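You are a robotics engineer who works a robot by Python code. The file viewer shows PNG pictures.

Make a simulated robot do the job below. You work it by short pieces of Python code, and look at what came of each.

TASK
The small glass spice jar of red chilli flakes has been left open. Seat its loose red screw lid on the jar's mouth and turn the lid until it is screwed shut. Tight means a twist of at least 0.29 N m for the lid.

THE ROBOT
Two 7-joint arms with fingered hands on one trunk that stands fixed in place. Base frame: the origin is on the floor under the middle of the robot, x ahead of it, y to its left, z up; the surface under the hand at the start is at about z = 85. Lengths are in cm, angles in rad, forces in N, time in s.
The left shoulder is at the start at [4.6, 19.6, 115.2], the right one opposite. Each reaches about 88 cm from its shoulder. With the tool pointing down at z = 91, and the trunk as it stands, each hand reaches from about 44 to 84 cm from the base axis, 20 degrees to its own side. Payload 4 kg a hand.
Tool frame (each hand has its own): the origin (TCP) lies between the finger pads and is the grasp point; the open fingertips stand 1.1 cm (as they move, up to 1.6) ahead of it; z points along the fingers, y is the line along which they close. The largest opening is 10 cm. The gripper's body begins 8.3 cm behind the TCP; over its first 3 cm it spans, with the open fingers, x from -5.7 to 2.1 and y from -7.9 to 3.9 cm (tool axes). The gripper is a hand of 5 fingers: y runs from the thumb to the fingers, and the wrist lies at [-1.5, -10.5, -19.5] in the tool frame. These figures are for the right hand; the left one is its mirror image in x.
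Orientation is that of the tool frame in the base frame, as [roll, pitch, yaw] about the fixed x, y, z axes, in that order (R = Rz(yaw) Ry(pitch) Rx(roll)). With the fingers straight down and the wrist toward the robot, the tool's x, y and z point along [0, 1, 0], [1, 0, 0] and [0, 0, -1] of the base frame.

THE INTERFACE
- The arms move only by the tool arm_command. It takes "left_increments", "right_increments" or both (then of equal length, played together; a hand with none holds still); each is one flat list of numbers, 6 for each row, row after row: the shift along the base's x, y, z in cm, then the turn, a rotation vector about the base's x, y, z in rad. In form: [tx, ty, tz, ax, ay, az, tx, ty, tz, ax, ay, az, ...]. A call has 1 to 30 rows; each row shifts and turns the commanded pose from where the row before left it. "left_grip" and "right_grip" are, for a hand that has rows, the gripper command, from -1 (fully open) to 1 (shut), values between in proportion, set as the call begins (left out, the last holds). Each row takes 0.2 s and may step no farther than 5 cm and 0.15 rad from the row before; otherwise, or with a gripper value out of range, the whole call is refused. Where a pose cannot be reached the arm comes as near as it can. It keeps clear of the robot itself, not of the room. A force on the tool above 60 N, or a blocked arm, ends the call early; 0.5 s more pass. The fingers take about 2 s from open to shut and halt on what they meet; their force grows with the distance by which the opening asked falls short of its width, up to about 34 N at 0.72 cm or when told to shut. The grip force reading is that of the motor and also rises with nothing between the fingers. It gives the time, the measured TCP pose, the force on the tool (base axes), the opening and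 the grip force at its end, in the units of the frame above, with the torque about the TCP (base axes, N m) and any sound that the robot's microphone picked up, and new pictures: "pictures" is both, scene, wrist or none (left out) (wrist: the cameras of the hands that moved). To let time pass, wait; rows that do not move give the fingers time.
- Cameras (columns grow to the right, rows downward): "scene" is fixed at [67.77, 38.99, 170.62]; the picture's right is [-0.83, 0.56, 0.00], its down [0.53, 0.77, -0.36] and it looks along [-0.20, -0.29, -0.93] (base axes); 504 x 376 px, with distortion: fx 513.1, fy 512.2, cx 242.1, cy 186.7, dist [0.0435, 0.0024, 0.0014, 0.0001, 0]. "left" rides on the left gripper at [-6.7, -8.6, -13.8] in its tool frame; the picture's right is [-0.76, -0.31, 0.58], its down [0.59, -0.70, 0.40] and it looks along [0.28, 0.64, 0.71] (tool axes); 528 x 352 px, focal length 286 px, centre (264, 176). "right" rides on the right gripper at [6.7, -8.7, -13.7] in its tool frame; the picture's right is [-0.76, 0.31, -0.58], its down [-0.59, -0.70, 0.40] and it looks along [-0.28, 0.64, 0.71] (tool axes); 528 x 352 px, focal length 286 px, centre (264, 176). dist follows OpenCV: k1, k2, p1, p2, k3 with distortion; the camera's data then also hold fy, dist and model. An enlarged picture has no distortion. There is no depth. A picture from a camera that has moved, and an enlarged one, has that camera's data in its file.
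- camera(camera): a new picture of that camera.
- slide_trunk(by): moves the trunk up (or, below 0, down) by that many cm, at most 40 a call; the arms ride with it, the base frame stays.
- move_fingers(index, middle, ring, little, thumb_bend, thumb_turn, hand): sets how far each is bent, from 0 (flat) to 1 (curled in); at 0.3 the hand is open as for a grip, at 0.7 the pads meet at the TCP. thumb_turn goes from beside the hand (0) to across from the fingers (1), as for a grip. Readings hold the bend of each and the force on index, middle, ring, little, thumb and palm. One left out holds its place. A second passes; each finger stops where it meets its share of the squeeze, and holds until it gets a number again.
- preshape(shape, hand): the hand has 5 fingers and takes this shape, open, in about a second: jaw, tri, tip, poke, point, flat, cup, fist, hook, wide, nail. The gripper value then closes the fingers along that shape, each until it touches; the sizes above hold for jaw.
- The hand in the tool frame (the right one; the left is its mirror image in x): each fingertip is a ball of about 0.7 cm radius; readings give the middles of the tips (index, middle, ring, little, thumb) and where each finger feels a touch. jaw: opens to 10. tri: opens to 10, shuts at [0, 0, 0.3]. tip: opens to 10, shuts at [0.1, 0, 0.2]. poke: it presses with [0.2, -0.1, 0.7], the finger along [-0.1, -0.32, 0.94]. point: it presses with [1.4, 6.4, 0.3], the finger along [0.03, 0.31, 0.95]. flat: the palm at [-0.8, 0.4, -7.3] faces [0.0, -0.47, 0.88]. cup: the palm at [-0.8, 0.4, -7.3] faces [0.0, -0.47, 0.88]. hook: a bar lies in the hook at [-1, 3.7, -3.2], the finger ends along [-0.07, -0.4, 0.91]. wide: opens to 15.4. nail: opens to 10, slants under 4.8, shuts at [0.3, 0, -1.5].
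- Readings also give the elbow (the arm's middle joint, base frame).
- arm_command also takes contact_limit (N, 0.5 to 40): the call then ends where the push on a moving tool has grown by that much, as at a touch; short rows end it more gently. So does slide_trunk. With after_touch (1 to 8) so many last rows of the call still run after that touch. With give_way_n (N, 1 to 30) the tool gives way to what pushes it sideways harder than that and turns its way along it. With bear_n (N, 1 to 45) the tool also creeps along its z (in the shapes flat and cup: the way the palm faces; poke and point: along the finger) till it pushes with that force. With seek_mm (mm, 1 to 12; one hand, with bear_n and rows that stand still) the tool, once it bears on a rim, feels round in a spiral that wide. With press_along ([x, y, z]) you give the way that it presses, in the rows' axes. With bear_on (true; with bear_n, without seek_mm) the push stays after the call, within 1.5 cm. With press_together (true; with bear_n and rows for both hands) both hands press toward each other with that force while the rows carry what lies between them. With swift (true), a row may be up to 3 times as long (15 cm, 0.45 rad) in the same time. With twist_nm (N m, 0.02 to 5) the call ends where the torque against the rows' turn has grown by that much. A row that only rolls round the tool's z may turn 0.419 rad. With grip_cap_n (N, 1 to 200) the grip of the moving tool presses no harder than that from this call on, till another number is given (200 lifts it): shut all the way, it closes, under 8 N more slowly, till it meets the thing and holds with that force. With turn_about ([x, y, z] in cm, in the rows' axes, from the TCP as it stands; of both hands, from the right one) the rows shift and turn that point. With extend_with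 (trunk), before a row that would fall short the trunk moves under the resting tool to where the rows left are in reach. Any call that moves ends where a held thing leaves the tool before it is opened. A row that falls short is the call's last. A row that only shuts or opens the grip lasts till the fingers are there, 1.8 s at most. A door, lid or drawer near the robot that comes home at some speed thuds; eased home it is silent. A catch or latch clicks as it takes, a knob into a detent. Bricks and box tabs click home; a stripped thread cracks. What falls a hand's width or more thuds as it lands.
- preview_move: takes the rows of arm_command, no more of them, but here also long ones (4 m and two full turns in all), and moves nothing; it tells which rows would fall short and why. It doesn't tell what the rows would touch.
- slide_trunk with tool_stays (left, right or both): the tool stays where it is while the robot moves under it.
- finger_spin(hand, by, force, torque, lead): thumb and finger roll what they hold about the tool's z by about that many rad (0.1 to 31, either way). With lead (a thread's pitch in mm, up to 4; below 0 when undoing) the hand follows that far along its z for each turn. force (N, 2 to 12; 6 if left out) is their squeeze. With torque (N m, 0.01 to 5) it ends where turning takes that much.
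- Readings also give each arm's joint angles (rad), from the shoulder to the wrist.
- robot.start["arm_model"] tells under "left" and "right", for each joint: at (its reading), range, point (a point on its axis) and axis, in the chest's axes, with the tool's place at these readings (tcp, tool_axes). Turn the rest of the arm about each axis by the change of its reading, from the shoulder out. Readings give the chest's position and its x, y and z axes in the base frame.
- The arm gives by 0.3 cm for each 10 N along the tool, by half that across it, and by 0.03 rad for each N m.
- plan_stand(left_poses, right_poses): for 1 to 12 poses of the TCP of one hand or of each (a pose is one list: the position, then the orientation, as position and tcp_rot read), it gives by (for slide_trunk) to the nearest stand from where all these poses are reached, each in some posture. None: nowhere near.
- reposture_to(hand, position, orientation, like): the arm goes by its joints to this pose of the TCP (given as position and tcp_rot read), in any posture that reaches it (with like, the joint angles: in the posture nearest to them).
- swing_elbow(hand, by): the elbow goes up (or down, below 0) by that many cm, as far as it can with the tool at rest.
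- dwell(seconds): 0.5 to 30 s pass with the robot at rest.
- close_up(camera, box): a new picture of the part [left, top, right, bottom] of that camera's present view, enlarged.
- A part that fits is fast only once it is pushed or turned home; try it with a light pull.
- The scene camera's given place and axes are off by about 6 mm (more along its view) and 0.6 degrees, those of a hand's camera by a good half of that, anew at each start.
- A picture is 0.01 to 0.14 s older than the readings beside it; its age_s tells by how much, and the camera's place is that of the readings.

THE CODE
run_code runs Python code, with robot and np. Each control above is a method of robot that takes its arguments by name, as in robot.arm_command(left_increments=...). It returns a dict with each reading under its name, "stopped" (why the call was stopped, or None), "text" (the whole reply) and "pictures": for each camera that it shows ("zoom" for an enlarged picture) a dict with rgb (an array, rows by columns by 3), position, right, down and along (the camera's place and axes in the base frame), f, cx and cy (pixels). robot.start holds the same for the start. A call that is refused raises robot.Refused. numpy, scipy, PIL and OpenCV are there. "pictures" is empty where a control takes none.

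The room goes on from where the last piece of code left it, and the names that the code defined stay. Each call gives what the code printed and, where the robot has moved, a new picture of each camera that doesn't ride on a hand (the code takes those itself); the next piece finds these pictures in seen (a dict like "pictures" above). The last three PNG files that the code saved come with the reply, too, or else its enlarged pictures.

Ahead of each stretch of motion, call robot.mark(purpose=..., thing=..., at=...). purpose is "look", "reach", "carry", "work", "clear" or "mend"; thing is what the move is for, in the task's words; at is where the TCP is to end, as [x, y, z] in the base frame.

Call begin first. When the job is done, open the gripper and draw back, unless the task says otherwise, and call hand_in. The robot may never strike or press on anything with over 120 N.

Request:
begin()

```text
The code runs in /workdir/runs/start0.
time_s: 0.0
left_position: [37.6, 44.82, 113.71]
left_tcp_rot: [3.141, 0.0, 1.57]
left_contact_force: [0.1, -0.3, 0.0]
left_moment: [0.01, -0.02, -0.03]
left_grip_width: 9.97
left_grasp_force: 0.0
left_shape: jaw
left_bend: [0.3, 0.3, 0.3, 0.3, 0.3, 0.98]
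left_finger forces: [0.0, 0.0, 0.0, 0.0, 0.1, 0.0]
left_fingertips: [[-0.59, 5.52, 0.01], [1.17, 5.67, 0.43], [2.85, 5.76, 0.05], [4.27, 5.27, -2.16], [0.01, -5.83, 0.28]]
left_joint angles: [0.147, 1.339, 0.763, 2.061, 1.477, -1.806, 0.332]
left_elbow: [7.21, 53.83, 109.44]
right_position: [62.13, 5.83, 112.15]
right_tcp_rot: [-3.139, 0.0, 1.571]
right_contact_force: [-0.2, -0.5, 0.9]
right_moment: [0.02, -0.01, -0.04]
right_grip_width: 9.99
right_grasp_force: 0.0
right_shape: jaw
right_bend: [0.3, 0.3, 0.3, 0.3, 0.3, 0.98]
right_finger forces: [0.0, 0.1, 0.0, 0.1, 0.0, 0.1]
right_fingertips: [[0.58, 5.49, 0.02], [-1.15, 5.66, 0.4], [-2.73, 5.7, 0.0], [-4.33, 5.26, -2.16], [0.04, -5.84, 0.29]]
right_joint angles: [1.592, 0.07, -0.944, 1.354, 0.724, -1.833, 0.93]
right_elbow: [38.99, -19.7, 114.29]
trunk travel left (down, up): [-35.0, 39.7]
chest position: [2.69, -0.12, 115.36]
chest axes: [[0.9962, -0.0003, -0.0866], [0.0003, 1.0, -0.0002], [0.0866, 0.0002, 0.9962]]
at 0 s; pictures: scene
```

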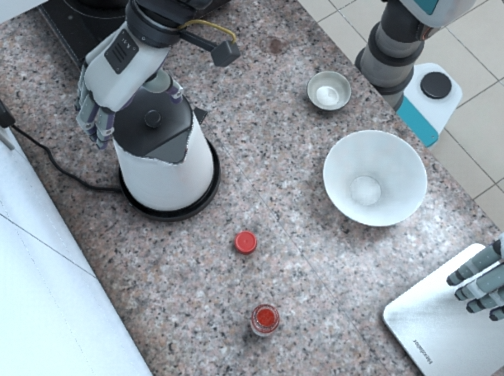

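```python
from PIL import Image
import json
print(robot.start.keys())
print(robot.start['arm_model'])
def save(p,name,s=1):
    im=Image.fromarray(p['rgb'].astype(np.uint8))
    if s!=1: im=im.resize((im.width*s,im.height*s),Image.LANCZOS)
    im.save(name)
def info(p): return {k:v for k,v in p.items() if k!='rgb'}
r=robot.close_up(camera='scene',box=[205,215,305,355]); z0=r['pictures']['zoom']; save(z0,'a.png'); print(info(z0),z0['rgb'].shape)
r=robot.camera(camera='left'); l0=r['pictures']['left']; save(l0,'b.png',2);print(info(l0))
r=robot.camera(camera='right'); r0=r['pictures']['right']; save(r0,'c.png',2);print(info(r0))
print(info(robot.start['pictures']['scene']))
```

```text
dict_keys(['stopped', 'text', 'time_s', 'left_position', 'left_tcp_rot', 'left_contact_force', 'left_moment', 'left_grip_width', 'left_grasp_force', 'left_shape', 'left_bend', 'left_finger forces', 'left_fingertips', 'left_joint angles', 'left_elbow', 'right_position', 'right_tcp_rot', 'right_contact_force', 'right_moment', 'right_grip_width', 'right_grasp_force', 'right_shape', 'right_bend', 'right_finger forces', 'right_fingertips', 'right_joint angles', 'right_elbow', 'trunk travel left (down, up)', 'chest position', 'chest axes', 'pictures', 'arm_model'])
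{'left': {'at': [0.14731, 1.33867, 0.76341, 2.06088, 1.47585, -1.80607, 0.33249], 'range': [[-1.15192, 2.96706], [-0.40143, 2.56563], [-2.56563, 2.56563], [0.03491, 2.51327], [-2.86234, 2.86234], [-2.00713, 2.00713], [-3.00197, 3.00197]], 'point': [[1.95, 12.5, 0.03], [1.95, 19.6, 0.03], [2.3, 29.62, -2.31], [4.99, 53.48, -5.43], [11.3, 53.1, 3.06], [22.66, 46.25, 20.03], [26.34, 46.25, 15.94]], 'axis': [[0.0, -1.0, -0.0002], [0.9891, 0.0, 0.1472], [-0.0338, -0.9732, 0.2274], [0.7873, -0.1661, -0.5938], [-0.5273, 0.3178, -0.788], [-0.2436, -0.945, -0.2182], [-0.6687, 0.0007, 0.7435]], 'slides': [False, False, False, False, False, False, False], 'tcp': [34.83, 44.74, 1.52], 'tool_axes': [[0.0009, 1.0, -0.0001], [0.9962, -0.0009, 0.0866], [0.0866, -0.0002, -0.9962]]}, 'right': {'at': [1.59157, 0.06912, -0.94457, 1.3542, 0.72501, -1.8319, 0.93009], 'range': [[-1.15192, 2.96706], [-0.40143, 2.56563], [-2.56563, 2.56563], [0.03491, 2.51327], [-2.86234, 2.86234], [-2.00713, 2.00713], [-3.00197, 3.00197]], 'point': [[1.95, -12.54, 0.02], [1.95, -19.64, 0.02], [12.22, -20.35, 0.24], [36.32, -19.55, 2.54], [41.85, -12.43, 8.08], [47.39, 4.25, 20.53], [51.06, 4.25, 16.44]], 'axis': [[0.0, -1.0, -0.0002], [0.0212, 0.0002, -0.9998], [0.9974, -0.0691, 0.0212], [-0.0577, -0.5848, 0.8091], [0.2569, 0.7745, 0.5781], [0.5965, -0.5977, 0.5356], [0.6683, 0.0003, -0.7439]], 'slides': [False, False, False, False, False, False, False], 'tcp': [59.54, 5.76, 2.01], 'tool_axes': [[-0.0003, 1.0, 0.0001], [0.9963, 0.0003, 0.086], [0.086, 0.0002, -0.9963]]}}
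{'position': array([ 67.77,  38.99, 170.62]), 'right': array([-0.8252,  0.5649,  0.    ]), 'down': array([ 0.5279,  0.7711, -0.356 ]), 'along': array([-0.2011, -0.2938, -0.9345]), 'f': 1387.0, 'cx': 217.0, 'cy': -76.7, 'age_s': 0.106} (376, 504, 3)
{'position': array([ 28.72,  38.05, 127.51]), 'right': array([-0.3083, -0.7567, -0.5765]), 'down': array([-0.7024,  0.5898, -0.3984]), 'along': array([ 0.6416,  0.2822, -0.7133]), 'f': 286.5, 'cx': 264.0, 'cy': 176.0, 'age_s': 0.131}
{'position': array([ 53.58,  12.49, 125.9 ]), 'right': array([ 0.3073, -0.7573,  0.5761]), 'down': array([-0.7043, -0.5882, -0.3975]), 'along': array([ 0.64  , -0.2836, -0.7141]), 'f': 286.5, 'cx': 264.0, 'cy': 176.0, 'age_s': 0.121}
{'position': array([ 67.77,  38.99, 170.62]), 'right': array([-0.8252,  0.5649,  0.    ]), 'down': array([ 0.5279,  0.7711, -0.356 ]), 'along': array([-0.2011, -0.2938, -0.9345]), 'f': 513.1, 'cx': 242.1, 'cy': 186.7, 'fy': 512.2, 'dist': array([0.0435, 0.0024, 0.0014, 0.0001, 0.    ]), 'model': 'radial', 'age_s': 0.106}
at 0 s; pictures: a.png, b.png, c.png
```

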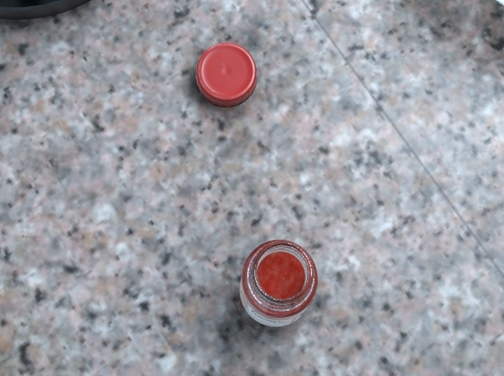

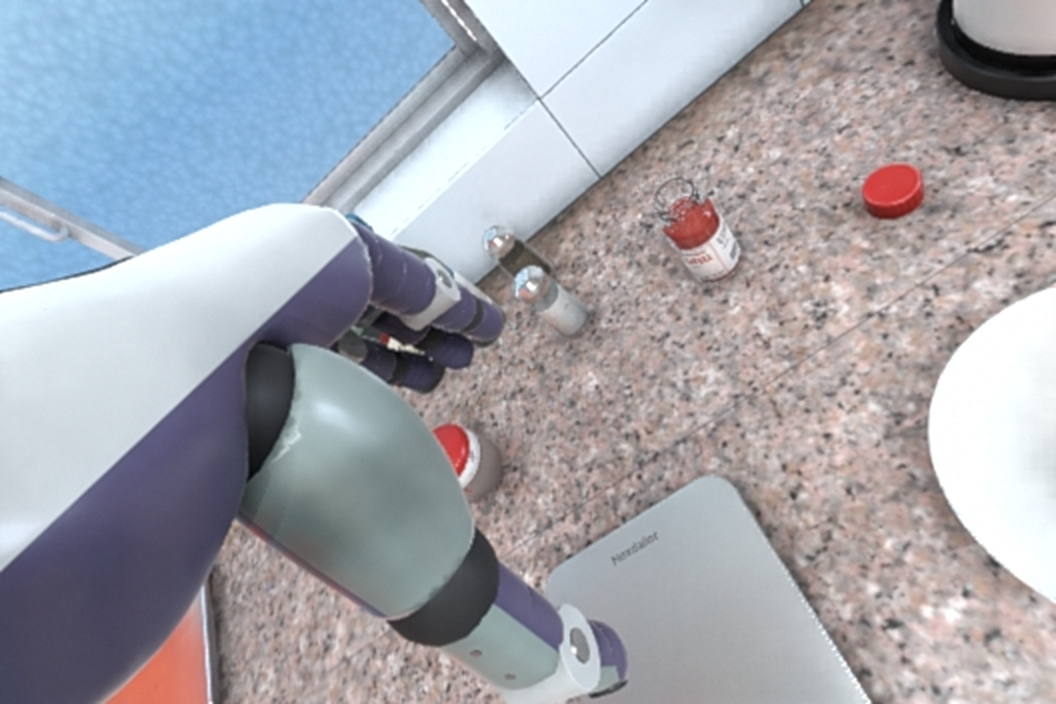

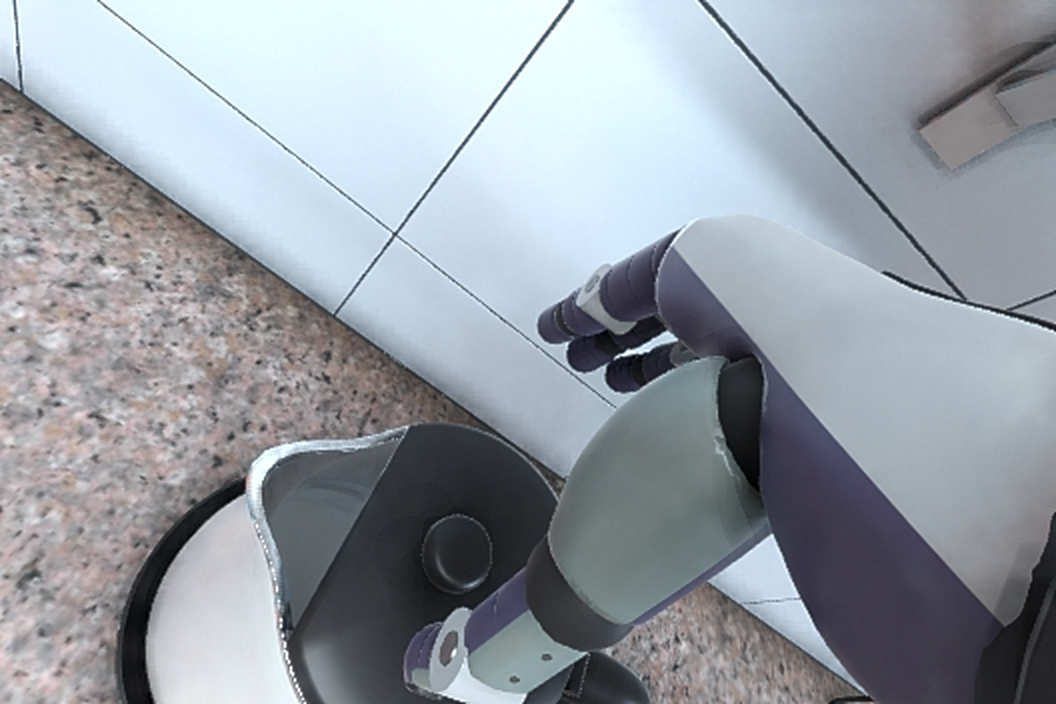

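```python
def cu(cam,box,name=None,s=2):
    r=robot.close_up(camera=cam,box=box); z=r['pictures']['zoom']
    if name: save(z,name,s)
    return z
zl_j=cu('left',[310,80,400,145],'a.png'); print(info(zl_j))
zl_l=cu('left',[402,66,490,125],'b.png'); print(info(zl_l))
zs_j=cu('scene',[223,290,307,352],'c.png'); print(info(zs_j))
```

```text
{'position': array([ 28.72,  38.05, 127.51]), 'right': array([-0.3083, -0.7567, -0.5765]), 'down': array([-0.7024,  0.5898, -0.3984]), 'along': array([ 0.6416,  0.2822, -0.7133]), 'f': 1551.7, 'cx': -228.8, 'cy': 519.9, 'age_s': 0.131}
{'position': array([ 28.72,  38.05, 127.51]), 'right': array([-0.3083, -0.7567, -0.5765]), 'down': array([-0.7024,  0.5898, -0.3984]), 'along': array([ 0.6416,  0.2822, -0.7133]), 'f': 1709.4, 'cx': -821.8, 'cy': 656.3, 'age_s': 0.131}
{'position': array([ 67.77,  38.99, 170.62]), 'right': array([-0.8252,  0.5649,  0.    ]), 'down': array([ 0.5279,  0.7711, -0.356 ]), 'along': array([-0.2011, -0.2938, -0.9345]), 'f': 3086.7, 'cx': 114.7, 'cy': -617.2, 'age_s': 0.106}
at 0 s; pictures: a.png, b.png, c.png
```

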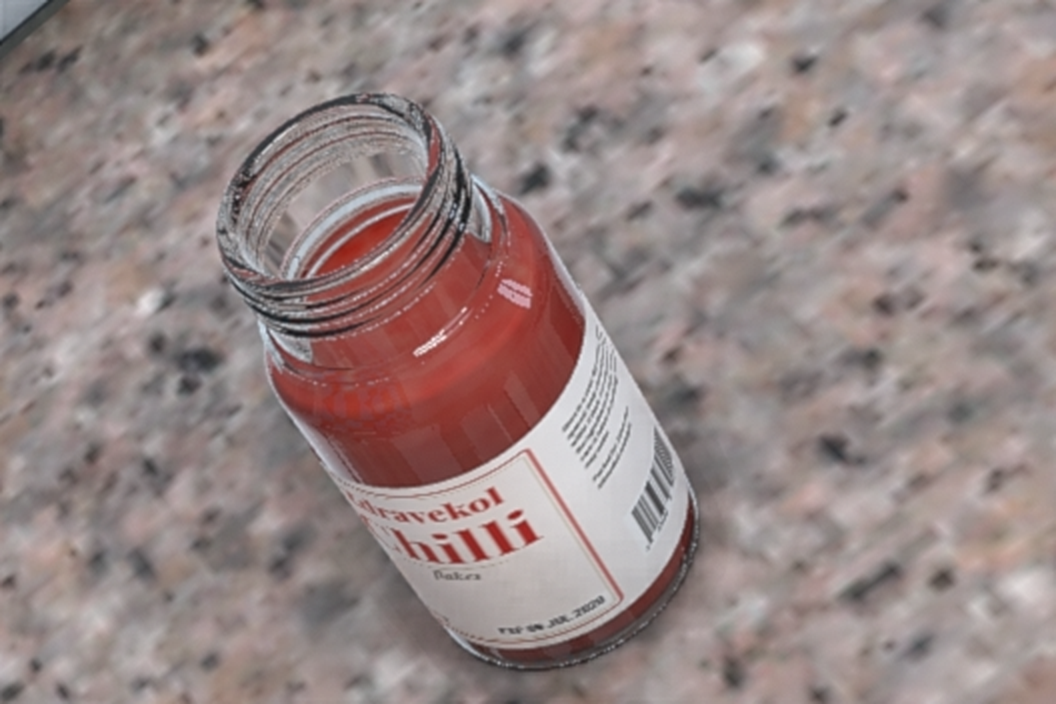

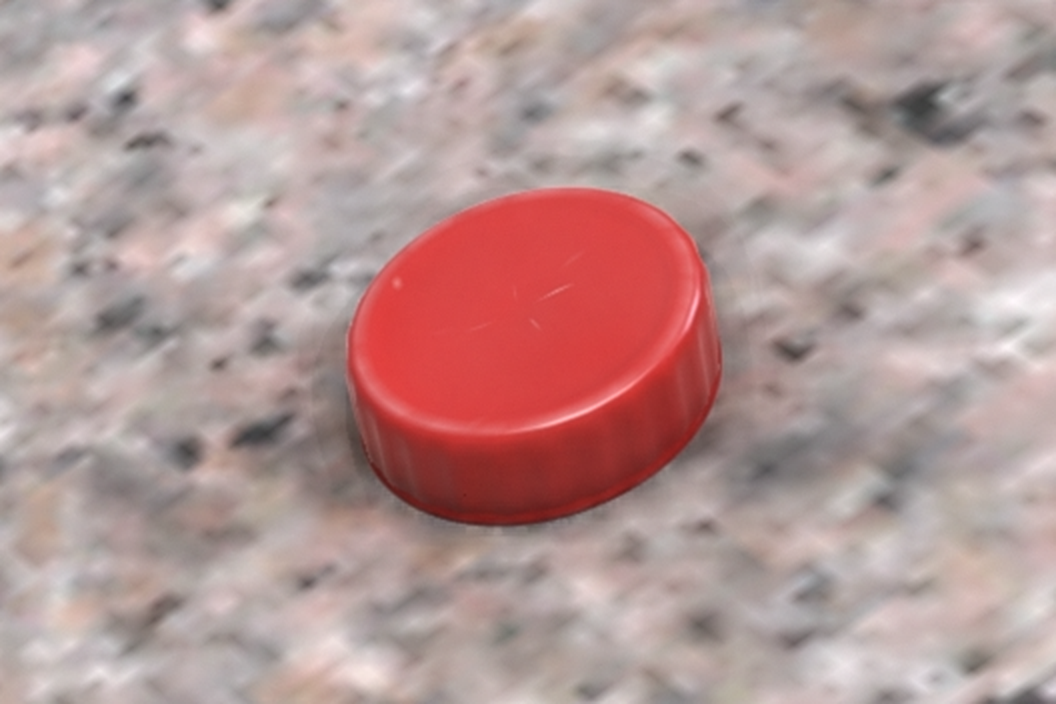

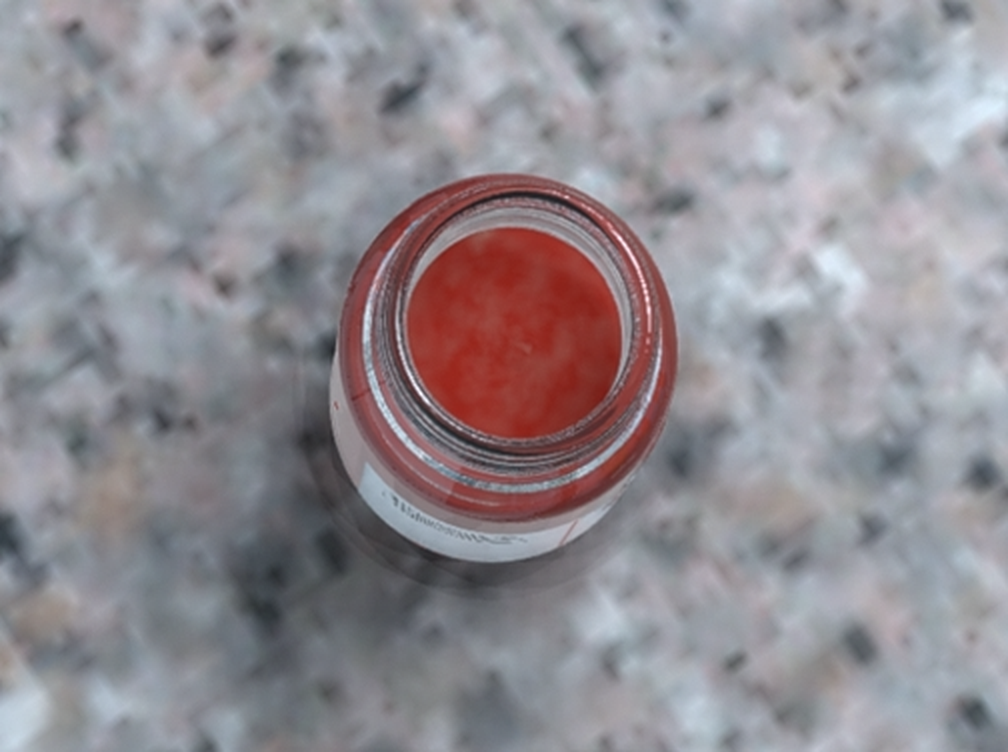

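```python
zs_l=cu('scene',[204,211,288,273],'a.png'); print(info(zs_l))
s0=robot.camera(camera='scene')['pictures']['scene']; save(s0,'b.png',2)
```

```text
{'position': array([ 67.77,  38.99, 170.62]), 'right': array([-0.8252,  0.5649,  0.    ]), 'down': array([ 0.5279,  0.7711, -0.356 ]), 'along': array([-0.2011, -0.2938, -0.9345]), 'f': 3080.6, 'cx': 228.7, 'cy': -144.0, 'age_s': 0.106}
at 0 s; pictures: a.png, b.png
```

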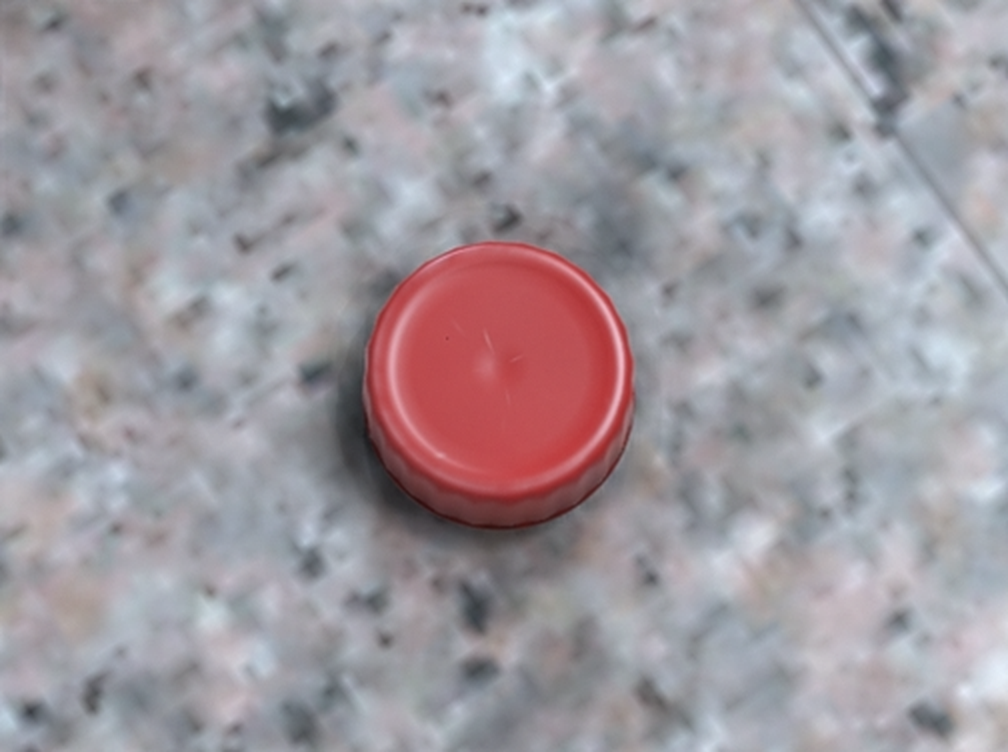

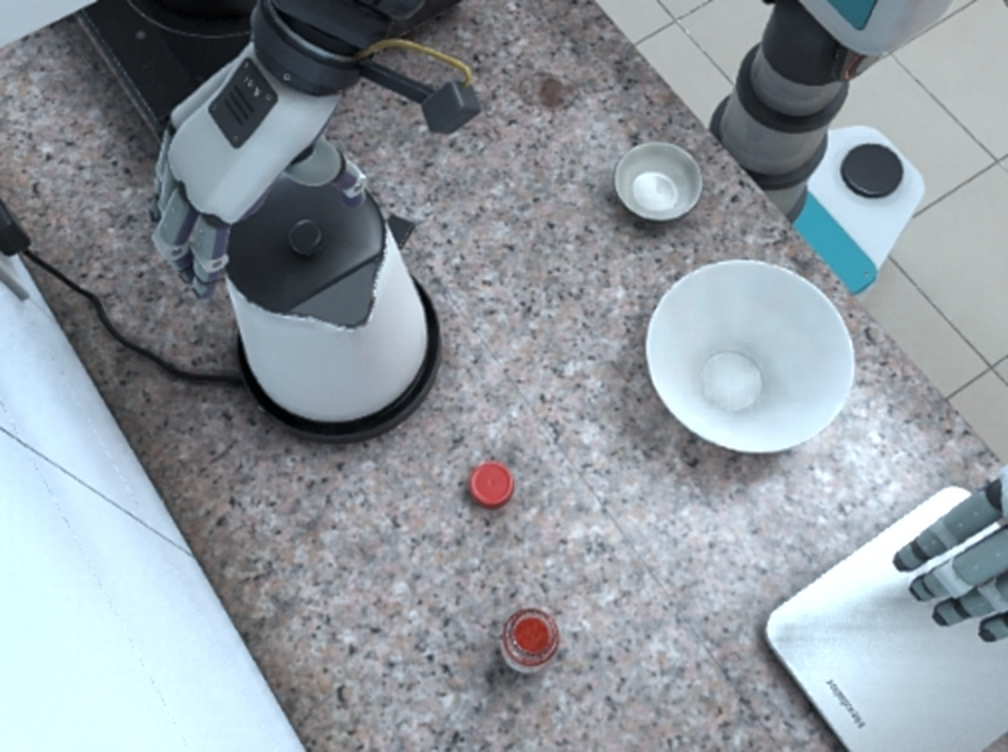

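```python
import cv2
from scipy.spatial.transform import Rotation as Rot
from scipy.optimize import least_squares
def ray(p,u,v):
    if 'dist' in p:
        K=np.array([[p['f'],0,p['cx']],[0,p.get('fy',p['f']),p['cy']],[0,0,1]])
        x,y=cv2.undistortPoints(np.array([[[u,v]]],float),K,np.array(p['dist']))[0,0]
    else: x,y=(u-p['cx'])/p['f'],(v-p['cy'])/p['f']
    d=np.array(p['along'])+x*np.array(p['right'])+y*np.array(p['down'])
    return np.array(p['position']),d/np.linalg.norm(d)
def proj(p,X):
    X=np.atleast_2d(X)-p['position']
    z=X@p['along']; x=X@p['right']/z; y=X@p['down']/z
    if 'dist' in p:
        k=p['dist']; r2=x*x+y*y; s=1+k[0]*r2+k[1]*r2*r2
        x,y=x*s+2*k[2]*x*y+k[3]*(r2+2*x*x), y*s+k[2]*(r2+2*y*y)+2*k[3]*x*y
    return np.c_[p['cx']+p['f']*x,p['cy']+p.get('fy',p['f'])*y]
def tri(*rs):
    A=np.zeros((3,3));b=np.zeros(3)
    for o,d in rs:
        M=np.eye(3)-np.outer(d,d);A+=M;b+=M@o
    X=np.linalg.solve(A,b)
    return X,[np.linalg.norm(np.cross(X-o,d)) for o,d in rs]
def onz(p,u,v,z):
    o,d=ray(p,u,v); return o+d*(z-o[2])/d[2]
print('lid',tri(ray(zl_l,525/2,310/2),ray(zs_l,498/2,369/2)))
print('jar',tri(ray(zl_j,330/2,191/2),ray(zs_j,517/2,322/2)))
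for nm,(u,v) in dict(bowl_bot=(731,381),ket=(340,345),dish=(655,192),scale1=(767,632),scale2=(955,487),wall1=(305,752),wall2=(20,260),edge1=(595,0),edge2=(1008,470)).items():
    print(nm,onz(s0,u/2,v/2,85))
print('scale corner',tri(ray(s0,767/2,632/2),ray(l0,718/2,477/2)))
print('wall seam',tri(ray(s0,193/2,556/2),ray(l0,805/2,4/2)))
for nm,(u,v) in dict(salt=(570,320),pepper=(535,270),jar2=(478,475),wall=(600,178),jarb=(716,259)).items():
    print(nm,onz(l0,u/2,v/2,85))
print('kettle knob',tri(ray(s0,305/2,236/2),ray(r0,457/2,552/2)))
print('kettle spout',tri(ray(s0,362/2,326/2),ray(r0,255/2,462/2)))
```

```text
lid (array([55.2346329 , 22.16532463, 88.34184829]), [np.float64(0.7595310387225055), np.float64(0.7595310387225072)])
jar (array([60.07539374, 34.39651998, 96.39163935]), [np.float64(0.7009128330889511), np.float64(0.700912833088969)])
bowl_bot [31.66381721 25.04280396 85.        ]
ket [58.52186513  2.45948229 85.        ]
dish [25.38263627  5.95263714 85.        ]
scale1 [43.1218208 43.5075826 85.       ]
scale2 [22.20047197 43.14263825 85.        ]
wall1 [78.643134   30.21339606 85.        ]
wall2 [ 78.36554728 -21.43757023  85.        ]
edge1 [ 16.60776928 -15.53689987  85.        ]
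edge2 [17.47976162 44.53749732 85.        ]
scale corner (array([44.00913471, 43.83968181, 88.41647317]), [np.float64(0.5186658528380096), np.float64(0.5186658528380116)])
wall seam (array([78.44022205, 13.28869818, 87.00341494]), [np.float64(0.8240718922626702), np.float64(0.824071892262678)])
salt [66.87766944 49.2844499  85.        ]
pepper [76.03788015 50.13348983 85.        ]
jar2 [58.12288769 65.01709625 85.        ]
wall [80.91141394 38.56258779 85.        ]
jarb [61.92732537 34.91430419 85.        ]
kettle knob (array([ 59.20855278,   6.13389448, 111.47082603]), [np.float64(0.17775526252841756), np.float64(0.1777552625284229)])
kettle spout (array([ 59.27488862,  12.0432491 , 108.60863648]), [np.float64(0.17686200117727402), np.float64(0.17686200117728734)])
at 0 s; pictures: none, as the robot has not moved
```

```python
def Rdown(psi):
    p=np.radians(psi); y=np.array([np.cos(p),np.sin(p),0]); z=np.array([0,0,-1.]); return np.c_[np.cross(y,z),y,z]
def Rside(phi,th,hand):
    p,t=np.radians(phi),np.radians(th)
    z=np.array([np.cos(p)*np.cos(t),np.sin(p)*np.cos(t),-np.sin(t)]); x=np.array([np.cos(p)*np.sin(t),np.sin(p)*np.sin(t),np.cos(t)])
    if hand=='left': x=-x
    return np.c_[x,np.cross(z,x),z]
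def rpy(R): return list(Rot.from_matrix(R).as_euler('xyz'))
def Rof(e): return Rot.from_euler('xyz',e).as_matrix()
last=robot.start
def pose(h,r=None):
    r=r or last
    return np.array(r[h+'_position'],float),Rof(r[h+'_tcp_rot'])
def rows_to(h,wps,start=None):
    p,R=start or pose(h); out=[]
    for q,Q in wps:
        out+=list(np.array(q)-p)+list(Rot.from_matrix(Q@R.T).as_rotvec()); p,R=np.array(q,float),Q
    return [float(x) for x in out]
J=np.array([60.3,34.4,0])
def pv(h,wps):
    r=robot.preview_move(**{h+'_increments':rows_to(h,wps)}); return r
print(pv('left',[([55.3,22,100],Rdown(-15)),([55.3,22,86.5],Rdown(-15)),([55.3,22,98],Rdown(-15)),([60.3,34.4,98],Rdown(-15)),([60.3,34.4,95],Rdown(-15)),([60.3,34.4,95],Rdown(-45)),([60.3,34.4,95],Rdown(-75)),([60.3,34.4,95],Rdown(-100))])['text'])
for psi in [20,45,70]:
    print(psi,robot.plan_stand(right_poses=[[60.3,34.4,95]+rpy(Rdown(psi))])['text'])
for phi in [60,75,90]:
  for th in [15,25]:
    print(phi,th,robot.plan_stand(right_poses=[[60.3,34.4,90]+rpy(Rside(phi,th,'right'))])['text'])
```

```text
every row is in reach
left fingertips at the last pose, as now bent (base frame): [[58.6, 29.0, 95.1], [60.3, 28.5, 94.7], [61.9, 28.1, 95.1], [63.5, 28.4, 97.2], [61.2, 40.1, 94.8]]
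20 by: None
45 by: None
70 by: None
60 15 by: -20.0
60 25 by: -30.0
75 15 by: -20.0
75 25 by: -20.0
90 15 by: -20.0
90 25 by: -20.0
at 0 s; pictures: scene
```

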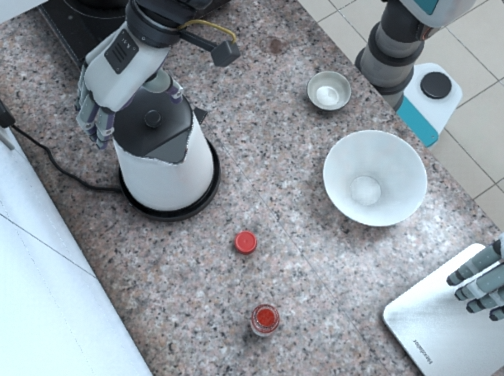

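```python
AM=robot.start['arm_model']
def chest(r=None):
    r=r or last
    return np.array(r['chest position'],float),np.array(r['chest axes'],float).T
def fk(h,q,ch=None):
    m=AM[h]; c,C=ch or chest()
    R=np.eye(3); t=np.zeros(3); pts=[]
    for i in range(7):
        a=np.array(m['axis'][i]); a=a/np.linalg.norm(a); p=np.array(m['point'][i])
        pts.append(R@p+t)
        Ri=Rot.from_rotvec(a*(q[i]-m['at'][i])).as_matrix()
        t=R@(p-Ri@p)+t; R=R@Ri
    tcp=R@np.array(m['tcp'])+t; Rt=R@np.array(m['tool_axes']).T
    return c+C@tcp, C@Rt, np.array([c+C@p for p in pts])
for h in ['left','right']:
    p,R,pts=fk(h,AM[h]['at']); print(p,rpy(R)); print(pts.round(1))
def ik(h,p,R,q0,ch=None,w=0.002):
    rg=np.array(AM[h]['range'])
    def f(q):
        a,A,_=fk(h,q,ch); return np.r_[(a-p),20*Rot.from_matrix(A@R.T).as_rotvec(),w*(q-q0)]
    s=least_squares(f,np.clip(q0,rg[:,0]+.03,rg[:,1]-.03),bounds=(rg[:,0]+.02,rg[:,1]-.02))
    return s.x,np.linalg.norm(s.fun[:6])
np.set_printoptions(precision=2,suppress=True,linewidth=150)
for phi in [45,60,75,90,105]:
  for th in [15,25,40]:
    q,e=ik('right',np.array([60.3,34.4,90]),Rside(phi,th,'right'),np.array(AM['right']['at']))
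    pts=fk('right',q)[2]
    print(phi,th,round(e,2),q,'elbow',pts[3],'wrist',pts[5])
for phi,th in [(75,25),(90,25),(60,25)]:
    print(pv('right',[([55,12,118],Rdown(20)),([52,22,105],Rside(phi,th+15,'right')),([60.3,34.4,90],Rside(phi,th,'right'))])['text'])
```

```text
[ 37.5327    44.609855 113.848998] [np.float64(3.141592341036766), np.float64(0.0004014070503792766), np.float64(1.5696115460319422)]
[[  4.6  12.4 115.2]
 [  4.6  19.5 115.2]
 [  4.8  29.5 112.9]
 [  7.2  53.4 109.5]
 [ 14.2  53.  117.4]
 [ 27.   46.1 133.3]
 [ 30.3  46.1 128.9]]
[ 62.179542   5.62254  112.205046] [np.float64(-3.1409862507502995), np.float64(4.972539110026375e-05), np.float64(1.570800589473829)]
[[  4.6 -12.7 115.2]
 [  4.6 -19.8 115.2]
 [ 14.9 -20.5 114.5]
 [ 39.1 -19.7 114.7]
 [ 45.1 -12.6 119.8]
 [ 51.7   4.1 131.7]
 [ 55.    4.1 127.3]]
45 15 1.59 [ 1.07 -0.38 -1.51  0.97 -0.41 -1.17  2.98] elbow [30.25 -4.17 98.24] wrist [39.33 26.03 93.97]
45 25 1.78 [ 1.18 -0.38 -1.57  1.   -0.13 -1.23  2.86] elbow [ 31.94  -4.16 101.13] wrist [39.96 26.35 96.99]
45 40 2.87 [ 1.29 -0.38 -1.57  1.01  0.18 -1.29  2.64] elbow [ 33.35  -4.16 104.3 ] wrist [ 41.44  26.46 101.23]
60 15 0.0 [ 0.93 -0.32 -1.26  1.02 -0.56 -0.86  2.75] elbow [28.77 -6.09 94.77] wrist [41.58 23.02 93.59]
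60 25 0.0 [ 0.96 -0.35 -1.21  1.04 -0.36 -0.96  2.47] elbow [29.21 -5.29 95.87] wrist [42.04 23.81 96.88]
60 40 0.0 [ 1.26 -0.38 -1.48  0.96  0.15 -1.12  2.42] elbow [ 33.02  -4.17 103.44] wrist [ 43.24  25.89 101.38]
75 15 0.0 [ 0.69 -0.38 -0.77  1.08 -0.32 -0.44  1.91] elbow [23.99 -5.03 90.81] wrist [45.17 18.56 93.59]
75 25 0.0 [ 0.81 -0.34 -0.9   1.1  -0.19 -0.67  1.89] elbow [26.88 -6.09 92.73] wrist [45.41 19.44 96.88]
75 40 0.0 [ 1.01 -0.34 -1.06  1.05  0.02 -0.93  1.84] elbow [30.55 -5.75 97.35] wrist [ 46.03  21.76 101.38]
90 15 0.0 [ 0.78 -0.33 -0.72  0.98  0.59 -0.37  1.06] elbow [26.75 -6.73 92.23] wrist [49.79 15.18 93.59]
90 25 0.0 [ 0.84 -0.32 -0.79  1.03  0.39 -0.54  1.25] elbow [28.16 -7.01 93.51] wrist [49.79 16.1  96.88]
90 40 0.0 [ 1.   -0.31 -0.95  1.01  0.34 -0.77  1.38] elbow [31.07 -6.9  97.24] wrist [ 49.79  18.5  101.38]
105 15 0.0 [ 0.92 -0.38 -0.55  0.71  1.32 -0.57  0.21] elbow [29.43 -5.52 96.  ] wrist [55.12 13.11 93.59]
105 25 0.0 [ 0.96 -0.34 -0.7   0.79  1.07 -0.59  0.51] elbow [30.54 -6.49 96.77] wrist [54.88 14.   96.87]
105 40 0.0 [ 1.07 -0.33 -0.86  0.83  0.81 -0.71  0.79] elbow [32.2  -6.53 99.34] wrist [ 54.26  16.32 101.38]
every row is in reach
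right fingertips at the last pose, as now bent (base frame): [[65.7, 33.2, 90.5], [65.8, 32.8, 88.8], [65.5, 31.7, 87.5], [64.4, 29.4, 87.0], [54.8, 36.1, 89.9]]
every row is in reach
right fingertips at the last pose, as now bent (base frame): [[65.8, 34.6, 90.5], [66.0, 34.2, 88.8], [66.0, 33.2, 87.5], [65.6, 30.6, 87.0], [54.5, 34.6, 89.9]]
every row is in reach
right fingertips at the last pose, as now bent (base frame): [[65.2, 31.8, 90.5], [65.2, 31.4, 88.8], [64.6, 30.5, 87.5], [63.0, 28.5, 87.0], [55.4, 37.5, 89.9]]
at 0 s; pictures: scene
```

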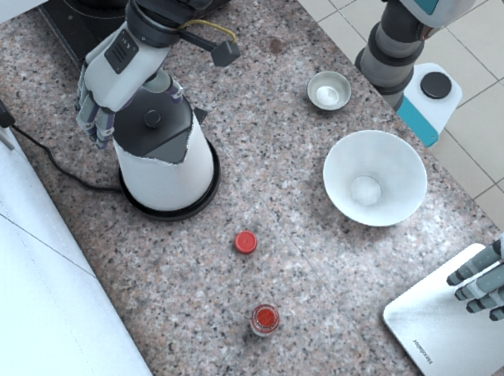

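```python
from scipy import ndimage as ndi
def camR(p): return np.c_[p['right'],p['down'],p['along']]
def tiles(cam,boxes): return [robot.close_up(camera=cam,box=b)['pictures']['zoom'] for b in boxes]
def grid_boxes(W,H,n): return [[int(i*W/n),int(j*H/n),int((i+1)*W/n),int((j+1)*H/n)] for i in range(n) for j in range(n)]
def mosaic(cam,n=3):
    base=robot.camera(camera=cam)['pictures'][cam]; H,W=base['rgb'].shape[:2]
    f=base['f']*n; cx=base['cx']*n; cy=base['cy']*n
    acc=np.zeros((H*n,W*n,3),np.float32); wt=np.zeros((H*n,W*n),np.float32)
    for b in grid_boxes(W,H,n):
        b=[max(0,b[0]-4),max(0,b[1]-3),min(W,b[2]+4),min(H,b[3]+3)]
        t=robot.close_up(camera=cam,box=b)['pictures']['zoom']
        s=f/t['f']; M=np.array([[s,0,cx-s*t['cx']],[0,s,cy-s*t['cy']]])
        acc+=cv2.warpAffine(t['rgb'].astype(np.float32),M,(W*n,H*n)); wt+=cv2.warpAffine(np.ones(t['rgb'].shape[:2],np.float32),M,(W*n,H*n))
    m=dict(rgb=(acc/np.maximum(wt,1e-3)[...,None]).clip(0,255).astype(np.uint8),f=f,cx=cx,cy=cy,cam=cam)
    for k in ['position','right','down','along']: m[k]=np.array(base[k])
    return m
S0=mosaic('scene'); L0=mosaic('left'); R0=mosaic('right')
def rect(p,z=85,x0=15,x1=85,y0=-25,y1=65,res=0.06):
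    xs=np.arange(x0,x1,res); ys=np.arange(y0,y1,res); X,Y=np.meshgrid(xs,ys)
    P=np.c_[X.ravel(),Y.ravel(),np.full(X.size,z)]
    uv=proj(p,P); uv[((P-p['position'])@p['along'])<1]=-99
    uv=uv.reshape(*X.shape,2).astype(np.float32)
    return cv2.remap(p['rgb'].astype(np.uint8),uv[...,0],uv[...,1],cv2.INTER_LINEAR),(x0,y0,res,z)
def match(a,b,z=85):
    A,g=rect(a,z); B,_=rect(b,z)
    sift=cv2.SIFT_create(nfeatures=20000,contrastThreshold=0.02)
    ka,da=sift.detectAndCompute(cv2.cvtColor(A,cv2.COLOR_RGB2GRAY),None); kb,db=sift.detectAndCompute(cv2.cvtColor(B,cv2.COLOR_RGB2GRAY),None)
    ms=cv2.BFMatcher().knnMatch(da,db,k=2)
    pa=np.array([ka[m.queryIdx].pt for m,n in ms if m.distance<0.8*n.distance]); pb=np.array([kb[m.trainIdx].pt for m,n in ms if m.distance<0.8*n.distance])
    ok=np.linalg.norm(pa-pb,axis=1)*g[2]<5; pa,pb=pa[ok],pb[ok]
    if len(pa)<10: return None
    H,inl=cv2.findHomography(pa,pb,cv2.RANSAC,2.0); inl=inl.ravel()>0
    W=lambda q: np.c_[g[0]+q[:,0]*g[2],g[1]+q[:,1]*g[2],np.full(len(q),z)]
    print('matches',len(pa),inl.sum(),'mean shift',(W(pb[inl])-W(pa[inl])).mean(0),'range',W(pa[inl]).min(0),W(pa[inl]).max(0))
    return proj(a,W(pa[inl])),proj(b,W(pb[inl]))
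mSL=match(S0,L0); mSR=match(S0,R0)
save(S0,'a.png'); save(L0,'b.png'); save(R0,'c.png')
```

```text
matches 2882 2837 mean shift [1.62 1.51 0.  ] range [27.26  7.54 85.  ] [77.78 51.4  85.  ]
matches 1276 1271 mean shift [1.74 1.   0.  ] range [ 50.74 -23.73  85.  ] [78.31 32.73 85.  ]
at 0 s; pictures: a.png, b.png, c.png
```

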